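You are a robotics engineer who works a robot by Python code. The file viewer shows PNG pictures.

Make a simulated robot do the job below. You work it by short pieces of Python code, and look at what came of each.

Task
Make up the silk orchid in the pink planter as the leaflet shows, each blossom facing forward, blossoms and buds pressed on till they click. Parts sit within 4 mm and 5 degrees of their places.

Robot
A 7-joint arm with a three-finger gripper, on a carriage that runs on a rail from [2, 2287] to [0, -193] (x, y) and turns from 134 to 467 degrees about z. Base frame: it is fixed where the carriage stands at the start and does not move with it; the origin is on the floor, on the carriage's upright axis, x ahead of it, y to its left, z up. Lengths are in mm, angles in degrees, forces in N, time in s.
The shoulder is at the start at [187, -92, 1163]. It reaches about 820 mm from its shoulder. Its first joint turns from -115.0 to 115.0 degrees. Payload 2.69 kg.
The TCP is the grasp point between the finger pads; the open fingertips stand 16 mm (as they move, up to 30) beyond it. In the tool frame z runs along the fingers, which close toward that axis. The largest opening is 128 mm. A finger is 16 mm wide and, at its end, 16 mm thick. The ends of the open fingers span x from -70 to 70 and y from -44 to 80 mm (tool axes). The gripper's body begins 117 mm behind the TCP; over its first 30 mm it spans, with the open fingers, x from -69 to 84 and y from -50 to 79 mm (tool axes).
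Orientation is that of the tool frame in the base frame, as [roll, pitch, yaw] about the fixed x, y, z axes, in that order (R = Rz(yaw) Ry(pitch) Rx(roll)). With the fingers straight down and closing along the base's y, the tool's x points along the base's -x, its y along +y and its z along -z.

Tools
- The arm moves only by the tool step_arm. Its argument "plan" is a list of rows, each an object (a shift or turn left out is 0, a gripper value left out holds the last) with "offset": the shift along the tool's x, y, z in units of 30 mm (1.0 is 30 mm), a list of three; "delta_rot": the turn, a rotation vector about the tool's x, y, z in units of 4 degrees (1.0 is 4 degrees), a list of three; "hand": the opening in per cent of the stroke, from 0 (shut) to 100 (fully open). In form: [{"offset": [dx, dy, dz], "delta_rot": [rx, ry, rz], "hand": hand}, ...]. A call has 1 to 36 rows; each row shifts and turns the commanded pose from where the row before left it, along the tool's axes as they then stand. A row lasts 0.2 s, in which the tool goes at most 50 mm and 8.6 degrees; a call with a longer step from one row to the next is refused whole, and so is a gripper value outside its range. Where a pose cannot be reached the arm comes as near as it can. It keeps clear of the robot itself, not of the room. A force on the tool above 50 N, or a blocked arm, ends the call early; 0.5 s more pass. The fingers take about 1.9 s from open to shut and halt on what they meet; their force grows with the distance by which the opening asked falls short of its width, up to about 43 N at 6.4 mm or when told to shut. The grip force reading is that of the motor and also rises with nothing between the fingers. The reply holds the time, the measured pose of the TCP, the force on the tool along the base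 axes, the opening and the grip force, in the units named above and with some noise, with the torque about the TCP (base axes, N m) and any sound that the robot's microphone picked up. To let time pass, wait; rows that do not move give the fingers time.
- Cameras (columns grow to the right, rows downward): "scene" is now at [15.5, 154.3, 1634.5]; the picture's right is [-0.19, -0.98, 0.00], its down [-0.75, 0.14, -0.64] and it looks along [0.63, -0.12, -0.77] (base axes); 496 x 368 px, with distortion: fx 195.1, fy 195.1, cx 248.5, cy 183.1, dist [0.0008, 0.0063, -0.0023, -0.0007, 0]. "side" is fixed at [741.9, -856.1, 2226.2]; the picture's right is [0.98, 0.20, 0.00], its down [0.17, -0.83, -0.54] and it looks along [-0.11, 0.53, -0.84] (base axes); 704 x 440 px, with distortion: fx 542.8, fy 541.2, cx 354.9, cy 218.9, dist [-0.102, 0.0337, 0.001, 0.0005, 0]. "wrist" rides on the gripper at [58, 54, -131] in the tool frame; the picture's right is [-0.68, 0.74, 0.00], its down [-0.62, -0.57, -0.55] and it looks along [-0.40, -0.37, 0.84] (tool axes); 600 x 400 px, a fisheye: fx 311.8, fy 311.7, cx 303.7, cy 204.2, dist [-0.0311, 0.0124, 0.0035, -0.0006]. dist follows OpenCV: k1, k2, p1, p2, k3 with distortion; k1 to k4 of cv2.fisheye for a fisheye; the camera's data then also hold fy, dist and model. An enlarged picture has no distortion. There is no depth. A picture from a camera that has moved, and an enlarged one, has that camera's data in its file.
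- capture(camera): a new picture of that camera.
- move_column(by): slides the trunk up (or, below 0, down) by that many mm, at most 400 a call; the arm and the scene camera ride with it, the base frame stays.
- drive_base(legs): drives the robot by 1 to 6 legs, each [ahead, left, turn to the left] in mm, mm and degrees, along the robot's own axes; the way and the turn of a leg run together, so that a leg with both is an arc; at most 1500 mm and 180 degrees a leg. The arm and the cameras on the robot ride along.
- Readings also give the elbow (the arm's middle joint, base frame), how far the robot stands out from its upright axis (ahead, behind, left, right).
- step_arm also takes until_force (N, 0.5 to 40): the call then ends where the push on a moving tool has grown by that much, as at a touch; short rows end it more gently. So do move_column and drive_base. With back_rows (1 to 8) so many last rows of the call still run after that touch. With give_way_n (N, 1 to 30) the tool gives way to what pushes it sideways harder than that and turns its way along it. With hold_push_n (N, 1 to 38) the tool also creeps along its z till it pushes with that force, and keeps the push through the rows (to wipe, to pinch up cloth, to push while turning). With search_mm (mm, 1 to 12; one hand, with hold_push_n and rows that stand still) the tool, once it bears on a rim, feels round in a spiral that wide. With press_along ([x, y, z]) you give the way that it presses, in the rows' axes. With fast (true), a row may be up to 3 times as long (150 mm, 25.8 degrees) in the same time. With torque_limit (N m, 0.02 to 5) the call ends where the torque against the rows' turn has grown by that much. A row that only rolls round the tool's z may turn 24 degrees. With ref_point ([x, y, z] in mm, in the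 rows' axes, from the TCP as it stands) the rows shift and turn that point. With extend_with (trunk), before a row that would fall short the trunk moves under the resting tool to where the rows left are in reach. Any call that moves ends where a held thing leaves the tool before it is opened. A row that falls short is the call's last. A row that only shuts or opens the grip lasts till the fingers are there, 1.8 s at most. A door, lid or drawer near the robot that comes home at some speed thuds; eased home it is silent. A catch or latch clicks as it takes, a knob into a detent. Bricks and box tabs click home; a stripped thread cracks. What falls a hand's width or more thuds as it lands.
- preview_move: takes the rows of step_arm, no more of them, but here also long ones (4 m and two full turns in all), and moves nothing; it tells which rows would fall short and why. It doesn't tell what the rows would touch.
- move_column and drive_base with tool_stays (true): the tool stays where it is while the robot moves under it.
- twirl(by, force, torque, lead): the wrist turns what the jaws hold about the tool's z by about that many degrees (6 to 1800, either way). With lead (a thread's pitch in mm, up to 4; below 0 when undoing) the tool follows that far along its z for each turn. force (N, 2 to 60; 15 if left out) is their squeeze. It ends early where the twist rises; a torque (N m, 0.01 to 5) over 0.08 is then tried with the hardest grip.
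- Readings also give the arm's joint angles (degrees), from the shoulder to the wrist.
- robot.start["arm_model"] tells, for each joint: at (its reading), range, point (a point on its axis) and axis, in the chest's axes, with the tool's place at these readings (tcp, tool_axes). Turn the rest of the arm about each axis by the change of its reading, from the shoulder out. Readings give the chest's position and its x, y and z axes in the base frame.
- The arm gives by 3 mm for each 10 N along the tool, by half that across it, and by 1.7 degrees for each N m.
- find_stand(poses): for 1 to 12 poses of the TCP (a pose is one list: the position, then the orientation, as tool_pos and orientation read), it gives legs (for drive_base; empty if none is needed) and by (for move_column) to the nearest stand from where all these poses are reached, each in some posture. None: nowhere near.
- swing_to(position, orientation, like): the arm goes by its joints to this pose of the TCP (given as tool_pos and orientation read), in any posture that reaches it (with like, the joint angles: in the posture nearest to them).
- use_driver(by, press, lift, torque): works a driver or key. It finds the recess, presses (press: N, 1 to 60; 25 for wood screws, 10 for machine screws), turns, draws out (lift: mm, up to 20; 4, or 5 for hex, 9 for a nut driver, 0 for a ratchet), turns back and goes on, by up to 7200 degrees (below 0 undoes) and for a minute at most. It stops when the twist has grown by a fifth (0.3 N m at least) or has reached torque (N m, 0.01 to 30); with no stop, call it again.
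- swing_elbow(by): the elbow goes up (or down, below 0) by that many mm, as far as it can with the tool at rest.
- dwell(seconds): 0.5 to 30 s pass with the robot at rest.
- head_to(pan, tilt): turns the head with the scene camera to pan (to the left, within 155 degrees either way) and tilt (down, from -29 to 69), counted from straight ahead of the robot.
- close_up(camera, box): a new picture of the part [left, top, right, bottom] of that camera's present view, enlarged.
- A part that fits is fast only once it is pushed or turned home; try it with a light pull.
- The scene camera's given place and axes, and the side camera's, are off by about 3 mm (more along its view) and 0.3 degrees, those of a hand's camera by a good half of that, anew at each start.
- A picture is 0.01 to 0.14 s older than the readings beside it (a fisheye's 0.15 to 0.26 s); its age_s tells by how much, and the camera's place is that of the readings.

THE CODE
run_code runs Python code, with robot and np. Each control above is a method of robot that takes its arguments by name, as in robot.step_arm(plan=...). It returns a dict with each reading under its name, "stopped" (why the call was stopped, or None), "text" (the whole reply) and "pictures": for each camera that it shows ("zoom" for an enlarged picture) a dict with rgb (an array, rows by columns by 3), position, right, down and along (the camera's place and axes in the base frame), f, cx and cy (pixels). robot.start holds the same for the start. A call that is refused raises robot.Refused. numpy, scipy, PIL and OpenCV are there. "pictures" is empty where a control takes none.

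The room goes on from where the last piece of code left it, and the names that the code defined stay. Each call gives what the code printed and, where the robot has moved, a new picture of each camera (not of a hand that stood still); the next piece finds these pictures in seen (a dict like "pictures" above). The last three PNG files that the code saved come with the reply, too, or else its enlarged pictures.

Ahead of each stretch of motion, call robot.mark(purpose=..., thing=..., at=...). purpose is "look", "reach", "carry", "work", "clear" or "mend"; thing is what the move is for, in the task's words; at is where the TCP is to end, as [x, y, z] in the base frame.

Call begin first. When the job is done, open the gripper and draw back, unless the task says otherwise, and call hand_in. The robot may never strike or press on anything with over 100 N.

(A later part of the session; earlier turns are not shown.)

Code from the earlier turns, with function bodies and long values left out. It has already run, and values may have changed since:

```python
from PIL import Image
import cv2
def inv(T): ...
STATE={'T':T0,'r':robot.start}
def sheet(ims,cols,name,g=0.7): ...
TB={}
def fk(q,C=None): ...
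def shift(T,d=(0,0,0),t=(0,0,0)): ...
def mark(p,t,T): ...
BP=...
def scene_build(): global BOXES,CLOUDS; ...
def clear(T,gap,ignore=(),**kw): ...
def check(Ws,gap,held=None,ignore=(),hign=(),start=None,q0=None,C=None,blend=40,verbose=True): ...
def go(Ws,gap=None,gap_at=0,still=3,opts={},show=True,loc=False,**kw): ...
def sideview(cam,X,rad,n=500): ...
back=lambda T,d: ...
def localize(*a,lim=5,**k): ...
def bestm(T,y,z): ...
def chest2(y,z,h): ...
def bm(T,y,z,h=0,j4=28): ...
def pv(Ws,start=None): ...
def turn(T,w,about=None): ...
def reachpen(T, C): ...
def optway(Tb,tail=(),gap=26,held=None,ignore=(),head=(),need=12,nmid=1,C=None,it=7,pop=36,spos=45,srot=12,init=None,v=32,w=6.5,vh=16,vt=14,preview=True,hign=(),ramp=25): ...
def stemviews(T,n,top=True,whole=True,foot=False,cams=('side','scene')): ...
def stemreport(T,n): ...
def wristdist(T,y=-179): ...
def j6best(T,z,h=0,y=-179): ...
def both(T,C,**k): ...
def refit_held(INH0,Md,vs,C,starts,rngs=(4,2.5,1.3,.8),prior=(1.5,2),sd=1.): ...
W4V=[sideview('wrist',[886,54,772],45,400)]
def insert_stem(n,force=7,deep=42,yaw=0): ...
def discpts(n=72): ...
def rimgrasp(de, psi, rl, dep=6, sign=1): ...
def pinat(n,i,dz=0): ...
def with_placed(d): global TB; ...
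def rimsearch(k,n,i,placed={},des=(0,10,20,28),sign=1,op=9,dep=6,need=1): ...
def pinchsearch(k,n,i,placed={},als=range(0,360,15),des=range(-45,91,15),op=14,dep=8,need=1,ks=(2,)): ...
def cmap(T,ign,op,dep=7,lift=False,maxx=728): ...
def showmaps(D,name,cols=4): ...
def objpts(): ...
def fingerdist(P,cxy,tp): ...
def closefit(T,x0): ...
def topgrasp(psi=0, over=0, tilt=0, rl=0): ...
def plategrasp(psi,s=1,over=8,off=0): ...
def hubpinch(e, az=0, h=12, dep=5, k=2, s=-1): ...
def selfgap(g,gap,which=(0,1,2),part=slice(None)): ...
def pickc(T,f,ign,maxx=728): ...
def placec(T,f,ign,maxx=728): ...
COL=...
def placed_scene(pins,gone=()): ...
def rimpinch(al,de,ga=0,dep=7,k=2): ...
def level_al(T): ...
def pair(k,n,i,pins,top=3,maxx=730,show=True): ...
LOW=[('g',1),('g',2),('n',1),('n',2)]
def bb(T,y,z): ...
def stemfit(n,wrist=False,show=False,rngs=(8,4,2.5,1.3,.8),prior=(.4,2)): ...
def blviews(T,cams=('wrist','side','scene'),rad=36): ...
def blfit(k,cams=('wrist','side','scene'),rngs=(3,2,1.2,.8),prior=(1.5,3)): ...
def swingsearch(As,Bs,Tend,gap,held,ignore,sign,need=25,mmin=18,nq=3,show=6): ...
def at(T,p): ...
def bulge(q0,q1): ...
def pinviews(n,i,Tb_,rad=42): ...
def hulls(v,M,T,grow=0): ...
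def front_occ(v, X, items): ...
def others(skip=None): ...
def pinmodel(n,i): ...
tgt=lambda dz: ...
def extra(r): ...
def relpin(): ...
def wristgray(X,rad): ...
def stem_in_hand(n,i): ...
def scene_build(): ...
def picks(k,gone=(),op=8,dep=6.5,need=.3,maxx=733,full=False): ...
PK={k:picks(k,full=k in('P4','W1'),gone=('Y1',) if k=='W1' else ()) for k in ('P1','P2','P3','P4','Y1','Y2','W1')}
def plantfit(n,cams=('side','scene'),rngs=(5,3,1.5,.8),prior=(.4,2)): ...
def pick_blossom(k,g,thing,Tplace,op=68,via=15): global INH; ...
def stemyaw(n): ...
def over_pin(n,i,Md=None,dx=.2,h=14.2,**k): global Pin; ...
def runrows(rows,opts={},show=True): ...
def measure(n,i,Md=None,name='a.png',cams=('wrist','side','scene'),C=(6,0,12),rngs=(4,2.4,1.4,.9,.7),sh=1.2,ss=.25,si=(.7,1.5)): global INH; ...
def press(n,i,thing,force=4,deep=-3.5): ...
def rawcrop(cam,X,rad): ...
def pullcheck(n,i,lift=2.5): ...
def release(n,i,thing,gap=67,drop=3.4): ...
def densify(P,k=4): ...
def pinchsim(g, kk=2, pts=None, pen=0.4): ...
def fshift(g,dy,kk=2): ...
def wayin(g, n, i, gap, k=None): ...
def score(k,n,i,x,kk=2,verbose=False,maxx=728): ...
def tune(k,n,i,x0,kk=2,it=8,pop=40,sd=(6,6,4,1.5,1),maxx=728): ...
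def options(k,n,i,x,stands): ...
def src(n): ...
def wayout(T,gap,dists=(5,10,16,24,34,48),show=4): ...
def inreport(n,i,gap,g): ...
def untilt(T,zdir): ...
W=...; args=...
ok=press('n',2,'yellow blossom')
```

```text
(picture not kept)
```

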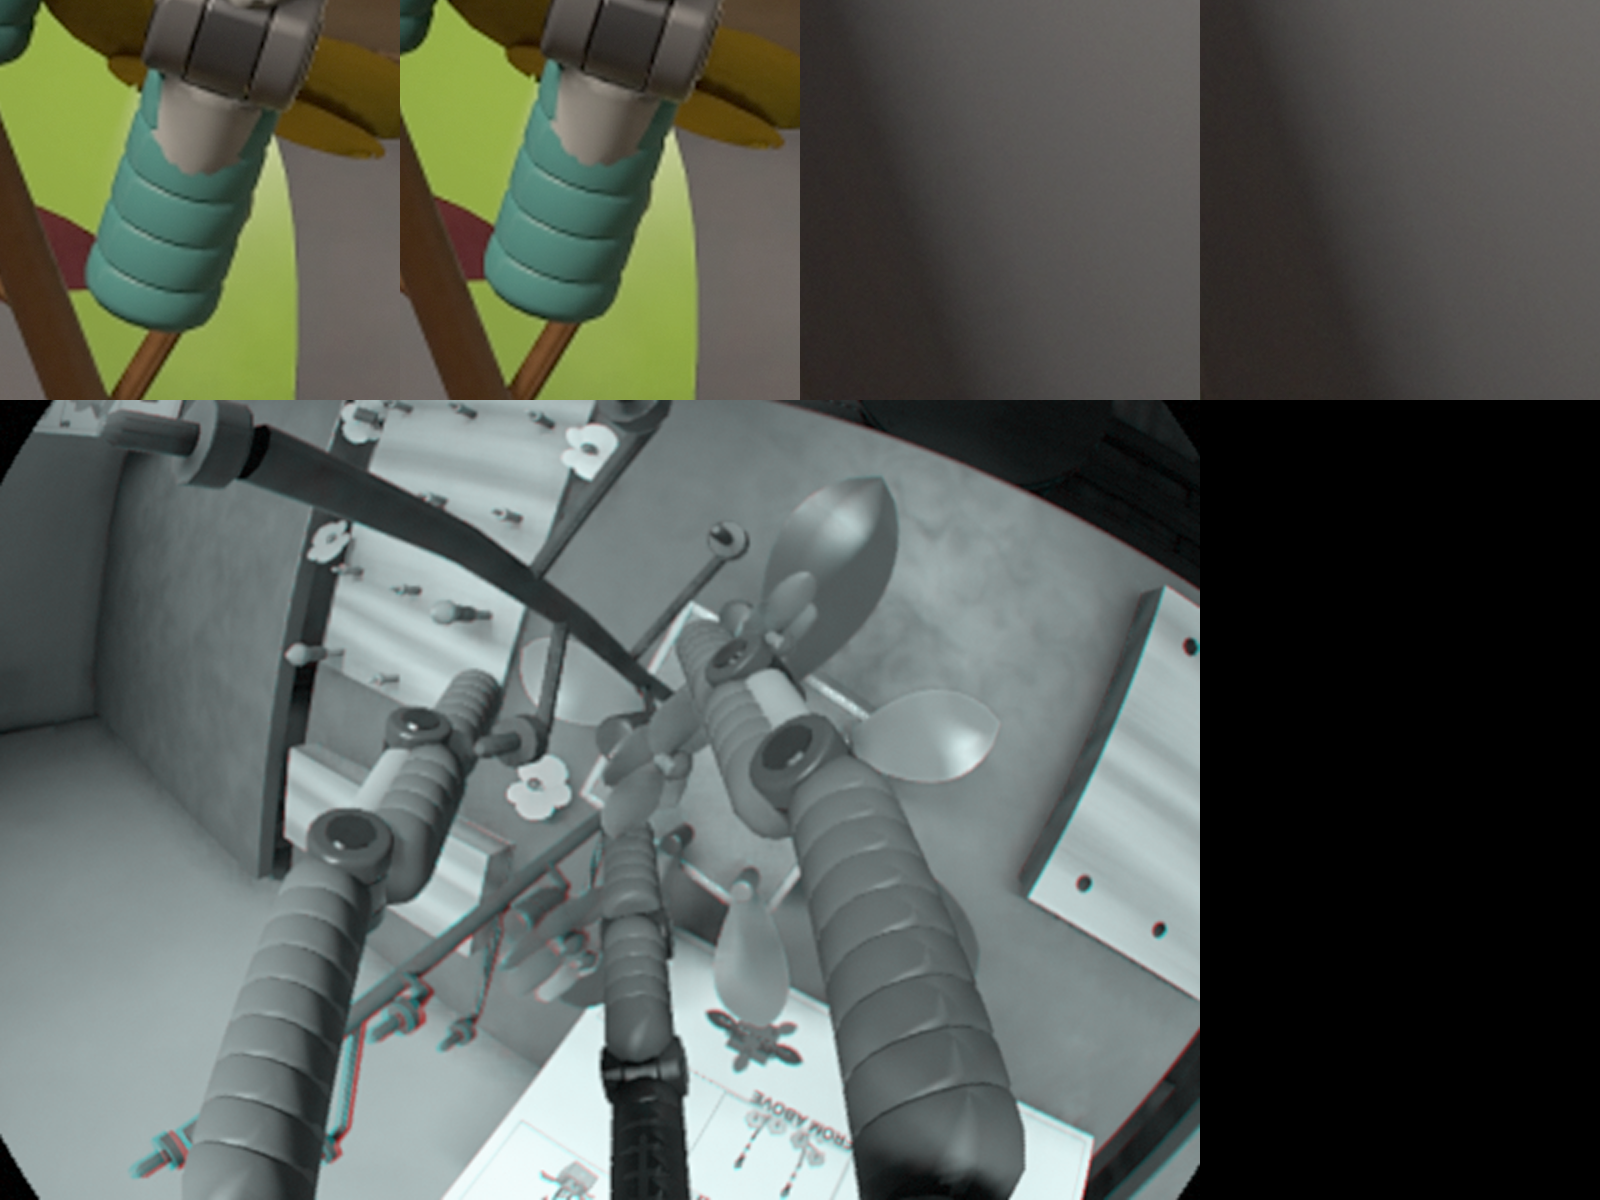

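```python
release('n',2,'yellow blossom',gap=68)
print(clear(STATE['T'],68,detail=True))
dout=wayout(STATE['T'],68)
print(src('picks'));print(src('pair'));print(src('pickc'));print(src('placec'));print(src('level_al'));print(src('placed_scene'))
print(COL,LOW)
```

```text
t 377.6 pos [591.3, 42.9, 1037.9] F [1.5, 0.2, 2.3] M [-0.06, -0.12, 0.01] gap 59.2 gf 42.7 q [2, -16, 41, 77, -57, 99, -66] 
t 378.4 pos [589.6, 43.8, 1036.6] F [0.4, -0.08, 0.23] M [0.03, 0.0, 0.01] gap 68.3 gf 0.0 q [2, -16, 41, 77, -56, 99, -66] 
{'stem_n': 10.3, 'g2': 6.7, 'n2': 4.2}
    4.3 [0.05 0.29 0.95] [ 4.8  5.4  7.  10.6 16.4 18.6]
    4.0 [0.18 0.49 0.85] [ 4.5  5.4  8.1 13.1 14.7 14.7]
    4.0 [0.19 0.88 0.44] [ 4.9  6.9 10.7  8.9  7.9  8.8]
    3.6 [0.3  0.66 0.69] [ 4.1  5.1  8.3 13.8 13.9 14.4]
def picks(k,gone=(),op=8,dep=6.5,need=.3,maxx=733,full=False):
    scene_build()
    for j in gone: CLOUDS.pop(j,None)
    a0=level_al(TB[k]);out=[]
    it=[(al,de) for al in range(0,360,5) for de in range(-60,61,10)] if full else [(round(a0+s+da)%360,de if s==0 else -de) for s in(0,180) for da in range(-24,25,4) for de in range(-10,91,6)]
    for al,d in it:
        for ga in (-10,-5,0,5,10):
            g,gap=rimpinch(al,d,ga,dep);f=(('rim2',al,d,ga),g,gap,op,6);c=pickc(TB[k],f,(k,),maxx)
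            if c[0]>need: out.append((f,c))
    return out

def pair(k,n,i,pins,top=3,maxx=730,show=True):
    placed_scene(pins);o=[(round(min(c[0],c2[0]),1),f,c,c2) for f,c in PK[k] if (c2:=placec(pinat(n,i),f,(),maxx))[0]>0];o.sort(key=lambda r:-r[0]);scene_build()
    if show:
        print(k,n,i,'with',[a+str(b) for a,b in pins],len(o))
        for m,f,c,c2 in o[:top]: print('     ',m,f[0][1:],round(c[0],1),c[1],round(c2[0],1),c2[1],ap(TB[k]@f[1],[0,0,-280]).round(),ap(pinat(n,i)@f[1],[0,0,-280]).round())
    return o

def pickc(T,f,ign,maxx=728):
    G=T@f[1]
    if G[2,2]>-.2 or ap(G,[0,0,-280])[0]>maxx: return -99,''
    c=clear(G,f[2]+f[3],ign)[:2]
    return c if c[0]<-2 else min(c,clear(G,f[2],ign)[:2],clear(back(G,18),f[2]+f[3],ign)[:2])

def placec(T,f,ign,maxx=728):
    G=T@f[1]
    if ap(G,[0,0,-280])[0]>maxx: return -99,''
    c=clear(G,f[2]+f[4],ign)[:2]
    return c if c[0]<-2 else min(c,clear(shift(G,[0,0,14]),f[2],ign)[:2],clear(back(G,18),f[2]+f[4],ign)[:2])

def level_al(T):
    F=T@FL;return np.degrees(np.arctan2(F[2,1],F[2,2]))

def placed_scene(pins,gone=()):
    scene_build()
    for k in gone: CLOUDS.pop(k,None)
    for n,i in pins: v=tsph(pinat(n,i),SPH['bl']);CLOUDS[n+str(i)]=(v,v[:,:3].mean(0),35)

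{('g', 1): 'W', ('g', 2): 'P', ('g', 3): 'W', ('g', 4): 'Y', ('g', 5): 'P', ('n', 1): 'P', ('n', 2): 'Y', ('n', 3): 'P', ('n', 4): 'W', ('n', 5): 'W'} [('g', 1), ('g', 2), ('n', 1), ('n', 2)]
at 378 s; pictures: scene, wrist, side, z.png
```

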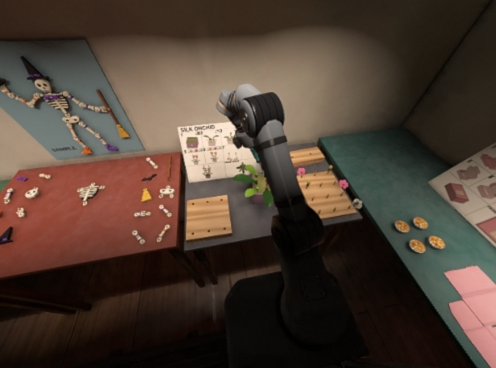

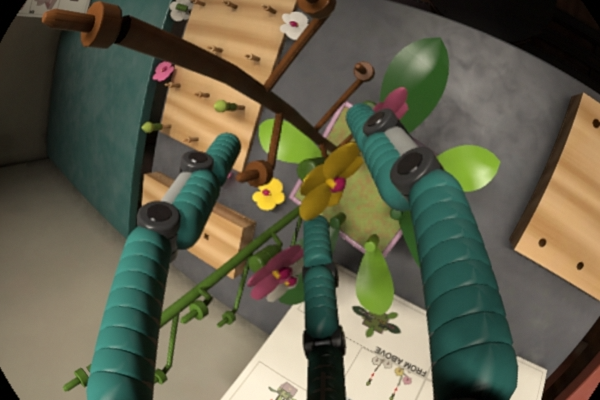

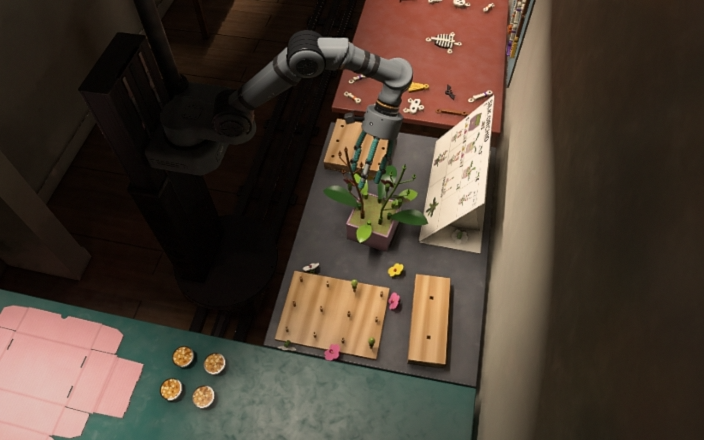

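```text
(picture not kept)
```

```python
ims=[]
for k in ['P2','P4','Y2','W1','W3']:
    ims+=blfit(k,cams=('side','scene'))
sheet([cv2.resize(m,(400,400)) for m in ims],5,'a.png')
import time;t=time.time()
for k in ['P2','P4','Y2','W1']:
    PK[k]=picks(k);print(k,len(PK[k]),time.time()-t)
```

```text
P2 moved [-0.04 -0.    0.06] [ 0.3 -0.3 -0. ]
P4 moved [-0.22  0.05 -0.08] [-0.1 -0.4 -0.2]
Y2 moved [0.09 0.15 0.1 ] [-0.1  0.1 -0.1]
W1 moved [ 0.05  0.02 -0.06] [ 0.  -0.1 -0.1]
W3 moved [-0.34  0.05 -0.24] [-0.3 -0.   0.1]
P2 88 2.69419264793396
P4 0 4.939922332763672
Y2 72 7.882702589035034
W1 60 11.662292718887329
at 378 s; pictures: a.png
```

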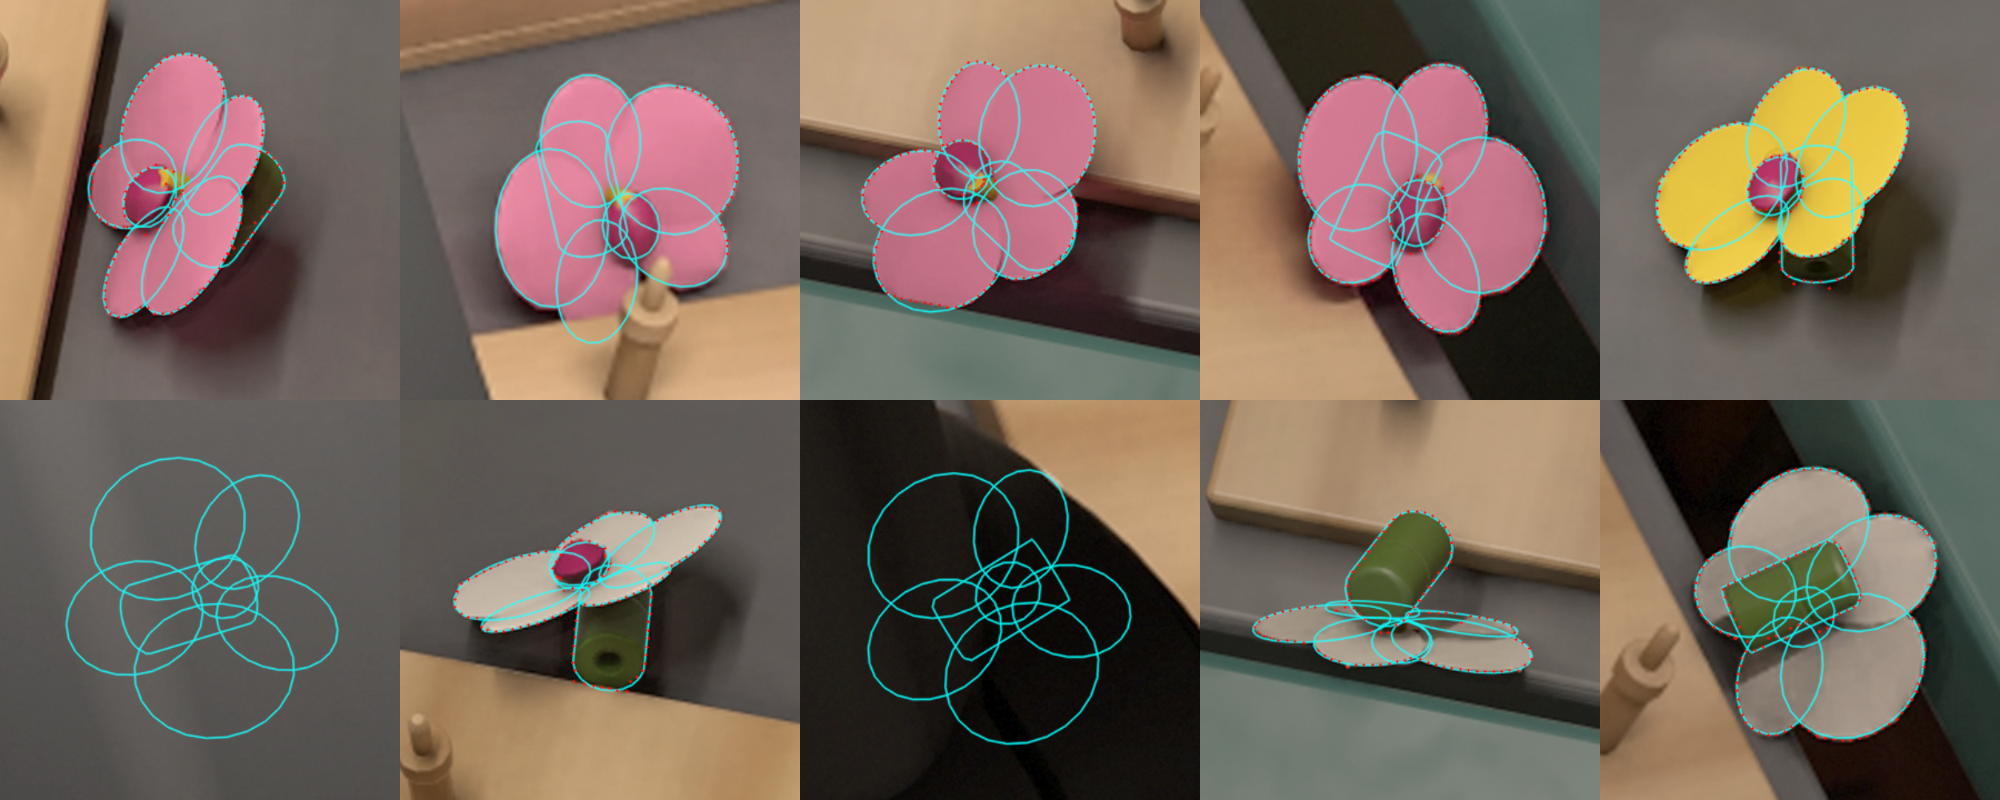

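```python
for k in ['P2','P4','Y2','W1','W3']:
    PK[k]=picks(k,full=True,need=-.5);print(k,len(PK[k]))
for k,pins in [('P2',[('n',3),('g',5)]),('P4',[('n',3),('g',5)]),('Y2',[('g',4)]),('W1',[('g',3),('n',4),('n',5)]),('W3',[('g',3),('n',4),('n',5)])]:
    for n,i in pins: pair(k,n,i,[],top=5)
```

```text
P2 58
P4 46
Y2 56
W1 58
W3 0
P2 n 3 with [] 25
      3.2 (20, 20, 0) 3.8 sr 3.2 stem_n [ 574. -240. 1039.] [ 522.  299. 1213.]
      3.1 (185, -60, 0) 4.6 br 3.1 n2 [ 729. -166. 1080.] [ 515.  156. 1318.]
      1.9 (25, 10, -10) 2.7 table 1.9 stem_n [ 535. -195. 1010.] [ 583.  304. 1188.]
      1.9 (25, 10, -5) 1.9 table 5.1 stem_n [ 532. -221. 1010.] [ 562.  315. 1179.]
      1.8 (25, 20, 0) 1.8 table 8.0 stem_n [ 574. -251. 1038.] [ 513.  301. 1209.]
P2 g 5 with [] 10
      4.6 (185, -60, 0) 4.6 br 14.4 stem_g [ 729. -166. 1080.] [ 724.  122. 1392.]
      2.9 (180, -60, -5) 2.9 br 12.3 stem_g [ 731. -170. 1078.] [ 719.  122. 1389.]
      2.5 (15, 10, 5) 2.5 table 3.6 stem_g [ 535. -260. 1006.] [ 729.  292. 1239.]
      2.2 (190, -60, 5) 2.2 br 15.3 stem_g [ 729. -162. 1077.] [ 728.  120. 1390.]
      2.1 (10, 20, 5) 2.1 sr 7.5 stem_g [ 577. -245. 1038.] [ 721.  263. 1286.]
P4 n 3 with [] 35
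      2.2 (25, -20, -5) 2.2 teal 4.6 stem_n [ 421. -297. 1021.] [ 634.  335. 1044.]
      2.2 (25, -10, -5) 2.2 teal 4.5 stem_n [ 438. -340. 1045.] [ 612.  337. 1091.]
      2.1 (25, -10, 0) 2.1 teal 5.1 stem_n [ 417. -353. 1036.] [ 590.  347. 1080.]
      2.0 (25, -30, -5) 2.0 peg22 4.4 stem_n [ 409. -256.  990.] [654. 325. 996.]
      1.9 (25, -20, 0) 1.9 teal 8.3 stem_n [ 399. -310. 1012.] [ 612.  345. 1032.]
P4 g 5 with [] 1
      -0.3 (240, -20, 10) -0.3 table 12.2 stem_g [ 480. -468. 1057.] [ 724.  277. 1261.]
Y2 g 4 with [] 50
      6.1 (290, -40, 0) 6.1 table 7.7 stem_g [ 717.  -99. 1079.] [ 539.  310. 1092.]
      5.5 (295, -40, 0) 5.5 table 9.2 stem_g [ 712. -114. 1079.] [ 545.  313. 1077.]
      4.5 (300, -40, 5) 4.5 table 11.0 stem_g [ 717. -104. 1077.] [ 540.  309. 1086.]
      4.4 (285, -40, 0) 4.4 table 6.5 stem_g [ 720.  -83. 1079.] [ 534.  307. 1106.]
      3.8 (285, -40, -5) 3.8 table 5.1 stem_g [ 715. -109. 1077.] [ 542.  310. 1081.]
W1 g 3 with [] 8
      2.6 (320, -40, 0) 2.6 table 8.3 stem_g [ 470.  -75. 1074.] [645. 310. 963.]
      2.1 (325, -40, 0) 3.0 br 2.1 B [ 459.  -86. 1076.] [658. 310. 953.]
      1.5 (330, -40, 5) 1.5 br 4.0 B [ 468.  -80. 1073.] [649. 307. 959.]
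      1.4 (315, -40, -5) 1.4 table 7.6 stem_g [ 464.  -84. 1073.] [653. 307. 956.]
      0.3 (315, -40, 0) 0.3 table 7.1 stem_g [ 479.  -63. 1070.] [633. 309. 973.]
W1 n 4 with [] 46
      3.0 (325, -50, 0) 3.0 br 9.3 stem_n [ 497. -123. 1079.] [498. 313. 963.]
      3.0 (325, -40, 0) 3.0 br 9.8 stem_n [ 459.  -86. 1076.] [ 524.  334. 1004.]
      2.6 (320, -40, 0) 2.6 table 9.2 stem_n [ 470.  -75. 1074.] [ 511.  334. 1013.]
      2.4 (325, -60, 0) 2.4 peg00 8.8 stem_n [ 534. -160. 1073.] [474. 283. 926.]
      2.3 (320, -50, 0) 2.3 table 8.7 stem_n [ 510. -109. 1076.] [482. 313. 974.]
W1 n 5 with [] 58
      3.0 (145, 40, 0) 3.0 br 19.6 stem_n [ 487. -112. 1079.] [444. 330. 993.]
      3.0 (325, -50, 0) 3.0 br 17.4 stem_n [ 497. -123. 1079.] [437. 323. 982.]
      3.0 (325, -40, 0) 3.0 br 17.3 stem_n [ 459.  -86. 1076.] [ 463.  344. 1023.]
      2.6 (145, 30, 0) 2.6 br 19.7 stem_n [ 449.  -76. 1074.] [ 470.  349. 1035.]
      2.6 (320, -40, 0) 2.6 table 15.8 stem_n [ 470.  -75. 1074.] [ 450.  344. 1032.]
W3 g 3 with [] 0
W3 n 4 with [] 0
W3 n 5 with [] 0
at 378 s; pictures: none, as the robot has not moved
```

```python
XS={}
st=[(84,1157),(84,1157),(160,1157),(240,1157)]
placed_scene([]);c,XS['P4'],_=tune('P4','n',3,[25,-18,-3,0,6.5],it=8);print('P4 n3',c);options('P4','n',3,XS['P4'],st)
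placed_scene([('n',3)],['P4']);c,XS['W1'],_=tune('W1','g',3,[321,-40,0,0,6.5],it=8);print('W1 g3',c);options('W1','g',3,XS['W1'],st)
placed_scene([('n',3),('g',3)],['P4','W1']);c,XS['Y2'],_=tune('Y2','g',4,[292,-40,0,0,6.5],it=8);print('Y2 g4',c);options('Y2','g',4,XS['Y2'],st)
scene_build()
```

```text
[ 30.  -18.7  -4.4  -1.5   6.6] pick 3.3 place 5.6 {'gap': np.float64(56.2), 'slide': np.float64(-0.4), 'angles': [11, 11], 'depth': [np.float64(14.4), np.float64(10.3)]} wrist [ 426. -304. 1028.] [ 633.  336. 1055.]
P4 n3 4.304404391291189
k 2 turn 115 pick 3.3 place 5.6 way (np.float64(6.897936003891742), (40, 0))
    pick (84, 1157) [(46, [0, 61, 73, 75, 98, 21, -126]), (60, [15, 43, 69, 87, -44, -24, 41])]
    place (84, 1157) [None, None]
    place (160, 1157) [(23, [-40, 30, 70, 71, -118, 141, 91]), None]
    place (240, 1157) [(35, [-40, 40, 69, 73, -118, 129, 99]), (14, [-60, 64, 79, 49, 150, -131, -3])]
k 1 turn 45 pick 3.3 place 5.6 way (np.float64(6.89793600389174), (40, 0))
    pick (84, 1157) [(55, [5, 56, 72, 79, 108, 22, 104]), (60, [15, 43, 69, 87, -44, -24, -79])]
    place (84, 1157) [None, None]
    place (160, 1157) [(23, [-40, 30, 70, 71, -118, 141, -29]), None]
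    place (240, 1157) [(35, [-40, 40, 69, 73, -118, 129, -21]), (14, [-60, 64, 79, 49, 150, -131, -123])]
k 0 turn 134 pick 3.3 place 5.6 way (np.float64(6.89793600389174), (40, 0))
    pick (84, 1157) [(55, [5, 56, 72, 79, 108, 22, -16]), (37, [75, -39, 68, 89, -1, -21, 135])]
    place (84, 1157) [None, None]
    place (160, 1157) [(23, [-35, 24, 69, 73, -116, 141, -147]), None]
    place (240, 1157) [(35, [-30, 27, 67, 80, -114, 129, -137]), (14, [-60, 64, 79, 49, 150, -131, 117])]
    [322.3 -42.5   0.2  -0.3   6.3] pick 3.6 place 8.7 {'gap': np.float64(58.0), 'slide': np.float64(-0.1), 'angles': [14, 3], 'depth': [np.float64(12.9), np.float64(12.8)]} wrist [ 475.  -88. 1076.] [643. 306. 949.]
W1 g3 4.610749976724358
k 2 turn 111 pick 3.7 place 8.7 way (np.float64(6.897936003892001), (40, 0))
    pick (84, 1157) [(28, [50, -41, 53, 119, -44, 17, -142]), (30, [-10, 47, 53, 117, 134, -15, 28])]
    place (84, 1157) [(14, [-35, 18, 94, 41, -150, 130, 17]), (22, [-20, -2, 92, 46, 132, -137, -62])]
    place (160, 1157) [(14, [0, -19, 88, 57, -150, 136, 23]), (35, [-25, 14, 88, 59, 120, -128, -58])]
    place (240, 1157) [(14, [25, -42, 91, 51, -150, 132, 21]), (41, [-20, 18, 86, 65, 111, -123, -56])]
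k 1 turn 131 pick 3.7 place 8.7 way (np.float64(6.897936003891999), (40, 0))
    pick (84, 1157) [(52, [-40, 83, 60, 94, -31, 30, 43]), (30, [-10, 47, 53, 117, 134, -15, -92])]
    place (84, 1157) [(14, [-35, 18, 94, 41, -150, 130, -103]), (6, [-40, 25, 96, 36, 120, -127, 166])]
    place (160, 1157) [(14, [0, -19, 88, 57, -150, 136, -97]), (7, [-50, 47, 99, 31, 104, -112, 158])]
    place (240, 1157) [(14, [25, -42, 91, 51, -150, 132, -99]), (8, [-45, 50, 95, 41, 96, -108, 164])]
k 0 turn 24 pick 3.7 place 8.7 way (np.float64(6.897936003891999), (40, 0))
    pick (84, 1157) [(52, [-40, 83, 60, 94, -31, 30, -77]), (24, [-10, 47, 53, 117, 134, -15, 148])]
    place (84, 1157) [(14, [-35, 18, 94, 41, -150, 130, 137]), (22, [-20, -2, 92, 46, 132, -137, 58])]
    place (160, 1157) [(14, [0, -19, 88, 57, -150, 136, 143]), (35, [-25, 14, 88, 59, 120, -128, 62])]
    place (240, 1157) [(14, [25, -42, 91, 51, -150, 132, 141]), (41, [-20, 18, 86, 65, 111, -123, 64])]
    [293.4 -36.1   0.9   0.7   7.5] pick 5.2 place 7.8 {'gap': np.float64(54.6), 'slide': np.float64(-1.0), 'angles': [18, 25], 'depth': [np.float64(9.9), np.float64(9.4)]} wrist [ 696.  -98. 1077.] [ 558.  317. 1095.]
Y2 g4 6.216226227371908
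k 2 turn 136 pick 5.8 place 11.5 way (np.float64(9.033449618446058), (75, 0))
    pick (84, 1157) [(20, [15, 1, 79, 44, -18, 67, 133]), (6, [35, -25, 85, 30, -158, -76, -1])]
    place (84, 1157) [(44, [5, -41, 58, 88, -120, 120, 13]), (51, [-60, 47, 59, 85, 113, -101, -97])]
    place (160, 1157) [(43, [25, -58, 58, 89, -121, 117, 15]), (54, [-55, 51, 57, 93, 103, -96, -93])]
    place (240, 1157) [(40, [45, -71, 60, 85, -124, 112, 14]), (55, [-55, 62, 57, 92, 90, -89, -95])]
k 1 turn 109 pick 5.8 place 11.5 way (np.float64(9.033449618446058), (75, 0))
    pick (84, 1157) [(20, [15, 1, 79, 44, -18, 67, 13]), (6, [35, -25, 85, 30, -158, -76, -121])]
    place (84, 1157) [(44, [5, -41, 58, 88, -120, 120, -107]), (37, [-75, 65, 65, 71, 110, -97, 133])]
    place (160, 1157) [(43, [25, -58, 58, 89, -121, 117, -105]), (37, [-75, 74, 64, 74, 99, -89, 133])]
    place (240, 1157) [(40, [45, -71, 60, 85, -124, 112, -106]), (37, [-70, 79, 62, 77, 88, -83, 135])]
k 0 turn 35 pick 5.8 place 11.5 way (np.float64(9.03344961844606), (75, 0))
    pick (84, 1157) [(20, [15, 1, 79, 44, -18, 67, -107]), (6, [35, -25, 85, 30, -158, -76, 119])]
    place (84, 1157) [(42, [10, -48, 60, 85, -120, 121, 130]), (51, [-60, 47, 59, 85, 113, -101, 23])]
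    place (160, 1157) [(42, [35, -69, 62, 79, -122, 119, 127]), (54, [-55, 51, 57, 93, 103, -96, 27])]
    place (240, 1157) [(40, [50, -77, 62, 80, -124, 112, 131]), (55, [-55, 62, 57, 92, 90, -89, 25])]
at 378 s; pictures: none, as the robot has not moved
```

```python
UP=[('n',3),('g',3),('g',4),('n',4),('g',5),('n',5)]
def gof(x,kk): return fshift(rimpinch(x[0],x[1],x[2],x[4],kk)[0],x[3],kk)
scene_build()
c,XS['P2'],_=tune('P2','g',5,[10,18,5,0,6.5],it=8);print(c)
c,XS['P2b'],_=tune('P2','g',5,[185,-60,0,0,6.5],it=8,maxx=722);print(c)
for k,n,i in [('P4','n',3),('W1','g',3),('Y2','g',4),('P2','g',5),('P2b','g',5)]:
    placed_scene([p for p in UP if p!=(n,i)])
    for kk in (0,1,2):
        g_=gof(XS[k],kk);print(k,n,i,kk,[clear(pinat(n,i,z)@g_,gp,detail=True) for z,gp in ((0,66),(14,58))],wayin(g_,n,i,58)[:2])
scene_build()
for k,n,i in [('P4','n',3),('W1','g',3),('Y2','g',4),('P2','g',5),('P2b','g',5)]:
    print(k,n,i);g_=gof(XS[k],1)
    for z in (960,1060,1157,1260,1360):
        print('   z',z,[ (lambda b:(b[0][0],b[0][1][3:6]) if b[0] else None)(bb(pinat(n,i,10)@g_,y,z)) for y in (84,160,240,320)])
print(robot.start['text'][:3000] if 'text' in robot.start else robot.start.keys())
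```

```text
[10.5 15.7  4.8 -1.9  7. ] pick 5.9 place 6.8 {'gap': np.float64(59.7), 'slide': np.float64(-0.6), 'angles': [9, 5], 'depth': [np.float64(12.7), np.float64(16.5)]} wrist [ 560. -248. 1027.] [ 727.  274. 1269.]
6.142743484004518
    [186.6 -58.5   0.   -1.9   6.4] pick 3.1 place 16.5 {'gap': np.float64(60.3), 'slide': np.float64(0.1), 'angles': [3, 14], 'depth': [np.float64(11.2), np.float64(9.4)]} wrist [ 721. -175. 1081.] [ 719.  133. 1388.]
4.129187940920633
P4 n 3 0 [{'stem_n': 5.6, 'n4': 9.2, 'n5': -2.0}, {'stem_n': 6.2, 'n4': 2.0, 'n5': -7.5}] (np.float64(-3.128614058897212), (20, 0))
P4 n 3 1 [{'stem_n': 5.6, 'n4': 9.2, 'n5': -2.0}, {'stem_n': 6.2, 'n4': 2.0, 'n5': -7.5}] (np.float64(-3.128614058897212), (20, 0))
P4 n 3 2 [{'stem_n': 5.6, 'n4': 9.2, 'n5': -2.0}, {'stem_n': 6.2, 'n4': 2.0, 'n5': -7.5}] (np.float64(-3.128614058897212), (20, 0))
W1 g 3 0 [{'stem_g': 8.7, 'g2': 14.2, 'g4': 12.0}, {'stem_g': 9.2, 'g4': 2.8, 'g5': 13.3}] (np.float64(3.02144250734784), (0, -30))
W1 g 3 1 [{'stem_g': 8.7, 'g2': 14.2, 'g4': 12.0}, {'stem_g': 9.2, 'g4': 2.8, 'g5': 13.3}] (np.float64(3.0214425073478393), (0, -30))
W1 g 3 2 [{'B': 9.2, 'stem_g': 8.7, 'g2': 14.2, 'g4': 12.0}, {'stem_g': 9.2, 'g4': 2.8, 'g5': 13.3}] (np.float64(3.021442507347841), (0, -30))
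Y2 g 4 0 [{'stem_g': 11.5, 'g3': 14.7}, {'stem_g': 8.1}] (np.float64(9.03344961844606), (75, 0))
Y2 g 4 1 [{'stem_g': 11.5, 'g3': 14.7}, {'stem_g': 8.1}] (np.float64(9.033449618446058), (75, 0))
Y2 g 4 2 [{'stem_g': 11.5, 'g3': 14.7}, {'stem_g': 8.1}] (np.float64(9.033449618446058), (75, 0))
P2 g 5 0 [{'stem_g': 7.8, 'g4': -2.6}, {'stem_g': 10.4, 'g4': 8.4}] (np.float64(9.033449618446078), (75, 0))
P2 g 5 1 [{'stem_g': 7.8, 'g4': -2.6}, {'stem_g': 10.4, 'g4': 8.4}] (np.float64(9.033449618446078), (75, 0))
P2 g 5 2 [{'stem_g': 7.8, 'g4': -2.6}, {'stem_g': 10.4, 'g4': 8.4}] (np.float64(9.033449618446078), (75, 0))
P2b g 5 0 [{'g4': -1.4}, {'g4': 9.9}] (np.float64(9.033449618445855), (75, 0))
P2b g 5 1 [{'g4': -1.4}, {'g4': 9.9}] (np.float64(9.033449618445855), (75, 0))
P2b g 5 2 [{'g4': -1.4}, {'g4': 9.9}] (np.float64(9.033449618445855), (75, 0))
P4 n 3
   z 960 [None, (6, [37, -153, 158]), (26, [56, -135, 138]), (36, [73, -128, 127])]
   z 1060 [None, (15, [67, -131, 149]), (31, [63, -127, 133]), (41, [79, -123, 123])]
   z 1157 [None, (23, [71, -118, 141]), (35, [74, -118, 129]), (44, [75, -120, 120])]
   z 1260 [None, (26, [60, -111, 138]), (37, [65, -112, 127]), (44, [70, -114, 120])]
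   z 1360 [None, None, (14, [38, -113, 136]), (20, [44, -113, 127])]
W1 g 3
   z 960 [(18, [44, -146, 112]), (18, [50, -146, 104]), (18, [46, -146, 93]), (18, [42, -146, 83])]
   z 1060 [(15, [43, -149, 119]), (16, [41, -148, 107]), (14, [69, -150, 132]), (15, [49, -149, 122])]
   z 1157 [(14, [42, -150, 130]), (14, [57, -150, 136]), (14, [51, -150, 132]), (14, [43, -150, 124])]
   z 1260 [None, None, None, (7, [31, -154, 116])]
   z 1360 [None, None, None, None]
Y2 g 4
   z 960 [(41, [72, -123, 95]), (42, [71, -122, 82]), (42, [68, -122, 70]), (42, [66, -122, 59])]
   z 1060 [(41, [94, -123, 119]), (40, [97, -124, 116]), (39, [90, -125, 112]), (39, [69, -125, 103])]
   z 1157 [(44, [88, -120, 120]), (43, [89, -121, 117]), (40, [85, -124, 112]), (38, [69, -126, 104])]
   z 1260 [(46, [79, -118, 118]), (44, [79, -120, 115]), (40, [69, -124, 112]), (37, [64, -127, 105])]
   z 1360 [(43, [69, -121, 112]), (43, [67, -121, 113]), (40, [64, -124, 110]), (35, [60, -129, 105])]
P2 g 5
   z 960 [None, None, None, None]
   z 1060 [None, None, None, None]
   z 1157 [None, None, None, None]
   z 1260 [None, (10, [34, -95, 112]), (20, [44, -92, 100]), (19, [43, -91, 94])]
   z 1360 [None, None, (13, [37, -91, 95]), (13, [37, -91, 89])]
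P2b g 5
   z 960 [None, None, None, None]
   z 1060 [None, None, None, None]
   z 1157 [None, None, None, None]
   z 1260 [(5, [29, -52, 108]), (7, [31, -50, 104]), None, None]
   z 1360 [(24, [48, -42, 81]), (25, [49, -41, 78]), (18, [42, -41, 80]), None]
time_s: 0.0
tool_pos: [288.3, -288.4, 1144.8]
orientation: [179.9, 0.0, 180.0]
force: [0.0, 0.5, -0.1]
ft_torque: [0.0, -0.02, 0.01]
finger_gap: 127.8
gripper_force: 0.0
joint angles: [36.0, 26.9, -9.1, 119.4, -23.7, 82.7, -86.7]
elbow: [182.3, -85.1, 1472.8]
trunk travel left (down, up): [-800.0, 190.0]
robot x, y, heading: [-1.0, -6.9, 0.1]
stands out: [367.0, 218.0, 2497.0, 403.0]
chest position: [1.1, -0.1, 1182.8]
chest axes: [[1.0, 0.0, 0.0], [0.0, 1.0, 0.0], [0.0, 0.0, 1.0]]
head pan, tilt: [-10.8, 50.1]
at 378 s; pictures: none, as the robot has not moved
```

```python
v=sideview('side',TB['W4'][:3,3]+[0,-10,-5],50,700);v2=sideview('side',np.array([870,60,850.]),230,900)
def boost(im,g=.45): return (255*(im/255.)**g).astype(np.uint8)
a=boost(v['rgb']);b=boost(v2['rgb'],.6)
can=np.zeros((900,1600,3),np.uint8);can[:a.shape[0],:a.shape[1]]=a;can[:b.shape[0],700:700+b.shape[1]]=b;Image.fromarray(can).save('a.png')
for k,(Ti,h) in BOXES.items():
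    T=inv(Ti);print(k,T[:3,3].round(),h.round(1),T[:3,0].round(2),T[:3,2].round(2))
print(type(W4V), W4V.keys() if isinstance(W4V,dict) else len(W4V))
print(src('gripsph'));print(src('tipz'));print(BP)
```

```text
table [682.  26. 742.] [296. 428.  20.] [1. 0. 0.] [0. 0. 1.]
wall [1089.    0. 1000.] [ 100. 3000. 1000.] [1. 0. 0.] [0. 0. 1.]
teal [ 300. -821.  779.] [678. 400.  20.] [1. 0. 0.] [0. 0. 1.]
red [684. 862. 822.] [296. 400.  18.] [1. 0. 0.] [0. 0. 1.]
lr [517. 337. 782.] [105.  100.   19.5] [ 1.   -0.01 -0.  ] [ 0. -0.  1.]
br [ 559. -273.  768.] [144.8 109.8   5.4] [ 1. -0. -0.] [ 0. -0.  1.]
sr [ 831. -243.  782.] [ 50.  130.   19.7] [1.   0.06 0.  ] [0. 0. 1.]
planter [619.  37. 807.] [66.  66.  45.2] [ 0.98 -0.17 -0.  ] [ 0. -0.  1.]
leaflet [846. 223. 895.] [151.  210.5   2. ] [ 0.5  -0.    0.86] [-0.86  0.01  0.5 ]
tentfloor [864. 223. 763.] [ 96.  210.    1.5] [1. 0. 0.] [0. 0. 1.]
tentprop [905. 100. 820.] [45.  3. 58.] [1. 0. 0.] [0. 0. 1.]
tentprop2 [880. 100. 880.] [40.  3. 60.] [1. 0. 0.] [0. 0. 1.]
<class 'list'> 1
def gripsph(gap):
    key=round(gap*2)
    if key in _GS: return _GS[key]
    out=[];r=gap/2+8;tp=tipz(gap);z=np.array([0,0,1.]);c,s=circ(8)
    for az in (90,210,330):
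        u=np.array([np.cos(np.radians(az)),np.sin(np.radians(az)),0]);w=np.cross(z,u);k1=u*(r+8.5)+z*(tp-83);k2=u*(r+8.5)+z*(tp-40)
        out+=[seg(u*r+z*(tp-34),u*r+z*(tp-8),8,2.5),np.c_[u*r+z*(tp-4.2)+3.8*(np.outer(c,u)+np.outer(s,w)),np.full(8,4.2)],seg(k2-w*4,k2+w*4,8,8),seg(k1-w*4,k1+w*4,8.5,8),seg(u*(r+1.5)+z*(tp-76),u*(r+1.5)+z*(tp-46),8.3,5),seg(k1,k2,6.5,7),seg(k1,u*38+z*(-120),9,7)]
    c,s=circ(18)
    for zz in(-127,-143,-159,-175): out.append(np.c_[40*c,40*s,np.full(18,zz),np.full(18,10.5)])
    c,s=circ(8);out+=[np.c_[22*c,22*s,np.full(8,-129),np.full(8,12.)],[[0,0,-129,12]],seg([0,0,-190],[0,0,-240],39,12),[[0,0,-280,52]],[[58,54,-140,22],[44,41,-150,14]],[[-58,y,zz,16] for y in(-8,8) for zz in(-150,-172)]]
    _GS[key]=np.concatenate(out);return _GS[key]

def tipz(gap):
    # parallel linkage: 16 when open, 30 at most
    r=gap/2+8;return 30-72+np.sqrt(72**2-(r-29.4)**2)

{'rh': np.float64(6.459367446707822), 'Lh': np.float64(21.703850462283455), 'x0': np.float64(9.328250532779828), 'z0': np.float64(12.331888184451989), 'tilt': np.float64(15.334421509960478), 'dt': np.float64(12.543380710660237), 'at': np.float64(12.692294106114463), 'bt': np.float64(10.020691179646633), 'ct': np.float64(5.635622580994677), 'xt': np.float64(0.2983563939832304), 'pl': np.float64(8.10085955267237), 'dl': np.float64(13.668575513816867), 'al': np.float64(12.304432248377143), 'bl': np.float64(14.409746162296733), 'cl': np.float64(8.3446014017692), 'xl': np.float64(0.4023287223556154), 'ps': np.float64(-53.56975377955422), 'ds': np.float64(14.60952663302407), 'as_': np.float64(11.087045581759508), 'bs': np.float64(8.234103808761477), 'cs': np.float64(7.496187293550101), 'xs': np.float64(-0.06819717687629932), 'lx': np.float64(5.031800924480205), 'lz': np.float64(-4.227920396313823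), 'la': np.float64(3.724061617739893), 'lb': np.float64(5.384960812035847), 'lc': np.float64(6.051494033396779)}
at 378 s; pictures: a.png
```

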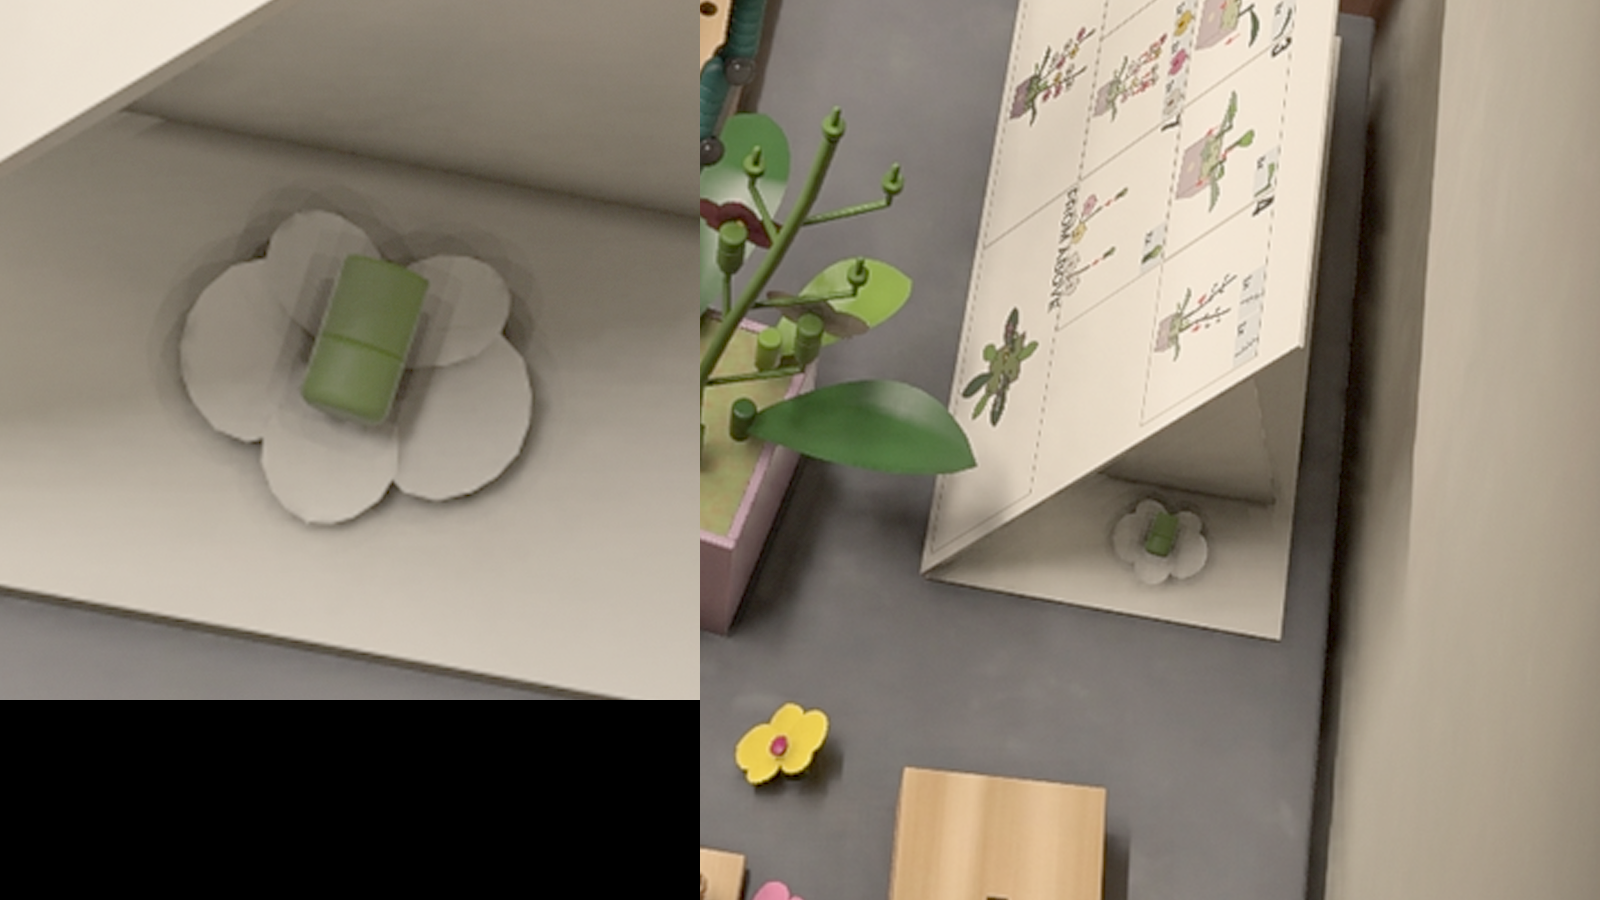

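```python
scene_build()
for mx in (722,714,705):
    c,x_,_=tune('P2','g',5,XS['P2']+np.array([-2,0,2,0,0]),it=8,maxx=mx);print(mx,c,[bb(pinat('g',5,s)@gof(x_,1),250,1260)[0] for s in (0,30)]);XS['P2',mx]=x_
options('P2','g',5,XS['P2',722],[(84,1157),(250,1260),(250,1220)])
```

```text
[ 9.1 15.5  6.3 -1.7  7.1] pick 5.2 place 8.0 {'gap': np.float64(59.7), 'slide': np.float64(-0.7), 'angles': [5, 6], 'depth': [np.float64(12.9), np.float64(17.7)]} wrist [ 561. -253. 1026.] [ 722.  275. 1267.]
722 6.1869912033782155 [(24, [0, -3, 68, 48, -92, 97, -53]), (23, [0, -3, 65, 47, -93, 100, -58])]
    [ 7.5 14.3  8.5 -1.9  7. ] pick 4.3 place 6.7 {'gap': np.float64(59.5), 'slide': np.float64(-0.8), 'angles': [8, 8], 'depth': [np.float64(12.6), np.float64(19.7)]} wrist [ 560. -263. 1022.] [ 714.  277. 1261.]
714 5.3373822066078445 [(30, [-5, 3, 66, 54, -93, 92, -49]), (29, [-5, 3, 63, 53, -93, 95, -54])]
    [ 6.6 15.  10.6 -2.5  6.3] pick 3.9 place 5.1 {'gap': np.float64(59.1), 'slide': np.float64(-1.0), 'angles': [11, 14], 'depth': [np.float64(12.0), np.float64(20.7)]} wrist [ 568. -271. 1024.] [ 704.  275. 1263.]
705 4.575530044104507 [(36, [-5, 3, 63, 60, -93, 88, -45]), (35, [-5, 3, 60, 59, -92, 90, -49])]
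k 2 turn 66 pick 5.2 place 9.0 way (np.float64(9.033449618445871), (75, 0))
    pick (84, 1157) [(34, [60, -35, 79, 61, 62, 31, -138]), (47, [35, -2, 75, 71, -93, -34, 42])]
    place (250, 1260) [(24, [0, -3, 67, 48, -92, 98, 66]), (19, [-15, 16, 69, 44, 145, -94, -60])]
    place (250, 1220) [(22, [0, -3, 63, 46, -93, 101, 59]), (17, [-15, 16, 65, 42, 147, -98, -64])]
k 1 turn 110 pick 5.2 place 9.0 way (np.float64(9.033449618445873), (75, 0))
    pick (84, 1157) [(47, [35, -2, 75, 71, 69, 34, 84]), (47, [35, -2, 75, 71, -93, -34, -78])]
    place (250, 1260) [(24, [0, -3, 67, 48, -92, 98, -54]), None]
    place (250, 1220) [(22, [0, -3, 63, 46, -93, 101, -61]), None]
k 0 turn 149 pick 5.2 place 9.0 way (np.float64(9.033449618445873), (75, 0))
    pick (84, 1157) [(47, [35, -2, 75, 71, 69, 34, -36]), (16, [75, -53, 87, 41, -121, -35, -156])]
    place (250, 1260) [None, (19, [-15, 16, 69, 44, 145, -94, 60])]
    place (250, 1220) [None, (17, [-15, 16, 65, 42, 147, -98, 56])]
at 378 s; pictures: none, as the robot has not moved
```

```python
xP2=XS['P2',722];kk=1;gb=gof(xP2,kk);G=TB['P2']@gb;T0=STATE['T'].copy();T1=shift(T0,dout*50)
q0=np.array(STATE['r']['joint angles']);q1=np.array(bb(back(G,70),84,1157)[0][1],float);print(q1,back(G,70)[:3,3],back(G,35)[:3,3])
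Ta_=at(untilt(fk(q0+(q1-q0)*.1)[0],[0,-.2,-1]),[612,15,1165]);Tb2=at(untilt(fk(q0+(q1-q0)*.55)[0],[0.1,0,-1]),[620,-150,1060])
W,args=optway(back(G,75),[back(G,35)],68,head=[T1],need=22,init=[Ta_,Tb2],w=8,srot=6,spos=25,it=9)
check(W,68,blend=args['blend'])
```

```text
[ 50. -18.  62.  86.  74.  33.  81.] [ 687.2  -216.55  861.74] [ 708.2  -210.43  834.41]
   way 1 len 1109 pen 0 ('stem_n', np.float64(21.1)) [[601.0, 41.0, 1148.0], [638.0, -125.0, 1026.0], [684.0, -217.0, 866.0]]
  leg 0 {'hand': (4.2, 'n2', 0.0)}
  leg 1 {'hand': (20.2, 'stem_n', 1.01)}
  leg 2 {'hand': (19.3, 'stem_n', 2.23)}
  leg 3 {'hand': (30.5, 'peg30', 3.96)}
  leg 4 {'hand': (8.2, 'peg30', 4.73)}
  ik err 0.2 q [ 4. 41. 73. 67. 51. 45. 88.]
at 378 s; pictures: scene, wrist, side, z.png
```

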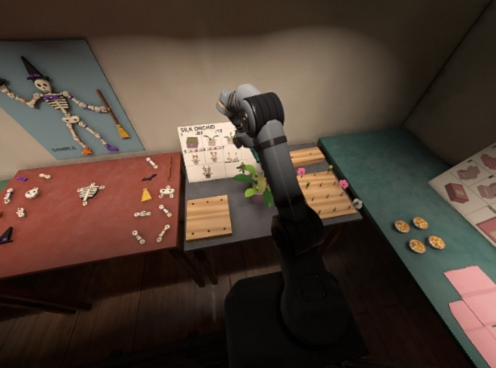

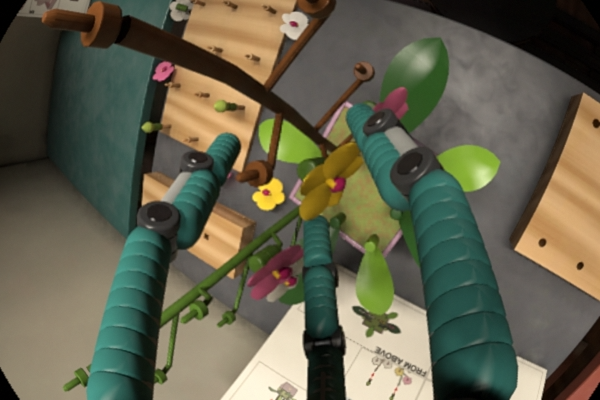

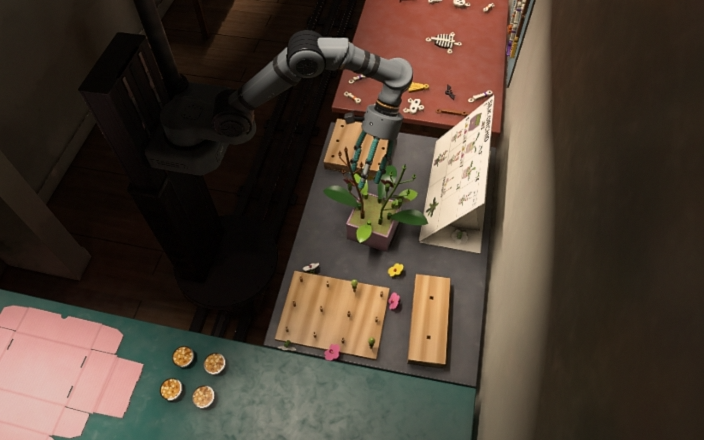

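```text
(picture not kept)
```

```python
print([(s,'%.1f %s'%clear(back(G,s),68)[:2]) for s in (0,8,15,22,30,38,45,55)])
W[-1]=back(G,48);args['v']=[12,22,28,32,14]
mark('reach','pink blossom',G)
go(W,loc=True,**args)
ims=blfit('P2')+plantfit('n');sheet(ims,4,'a.png')
score('P2','g',5,xP2,1,True)
```

```text
[(0, '4.0 P2'), (8, '4.9 P2'), (15, '6.7 P2'), (22, '8.2 peg30'), (30, '8.2 peg30'), (38, '8.2 peg30'), (45, '8.2 peg30'), (55, '9.8 peg30')]
t 383.5 pos [643.3, -129.8, 1010.8] F [0.4, 0.5, -0.3] M [0.03, 0.02, 0.02] gap 68.3 gf 0.1 q [13, 15, 45, 66, -13, 82, 15] 
t 387.9 pos [702.7, -211.2, 847.7] F [0.17, 0.08, -0.33] M [-0.01, -0.01, -0.02] gap 68.3 gf 0.0 q [3, 43, 70, 69, 50, 45, 88] 
   seen: shift [0.87 2.61 0.32] [-0.33 -0.07 -0.08] sd [0.27 0.3  0.45] n 105 / 114 br:39 lr:7 sr:59
   pose [ 702.04 -209.79  845.71] err [1.64 2.91 1.16] [-0.36 -0.05 -0.14]
P2 moved [-0.05  0.24  0.04] [-0.4 -0.4 -0.2]
n foot-hole [ -0.02  -0.66 -36.41] rot err [-1.3  -0.79  1.82]
   n 1 on pin [ 0.9 -0.8  0.8] rot to stem [ 0.2 -0.8 -1.8] to planter [-0.8  0.3  0.1] [82, 121]
   n 2 on pin [-0.6 -0.7  1. ] rot to stem [-0. -1. -2.] to planter [-1.   0.1 -0.2] [104, 119]
    [ 9.1 15.5  6.3 -1.7  7.1] pick 5.4 place 8.0 {'gap': np.float64(59.7), 'slide': np.float64(0.7), 'angles': [6, 5], 'depth': [np.float64(17.7), np.float64(12.9)]} wrist [ 559. -251. 1025.] [ 722.  275. 1267.]
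at 388 s; pictures: scene, wrist, side, z.png, a.png
```

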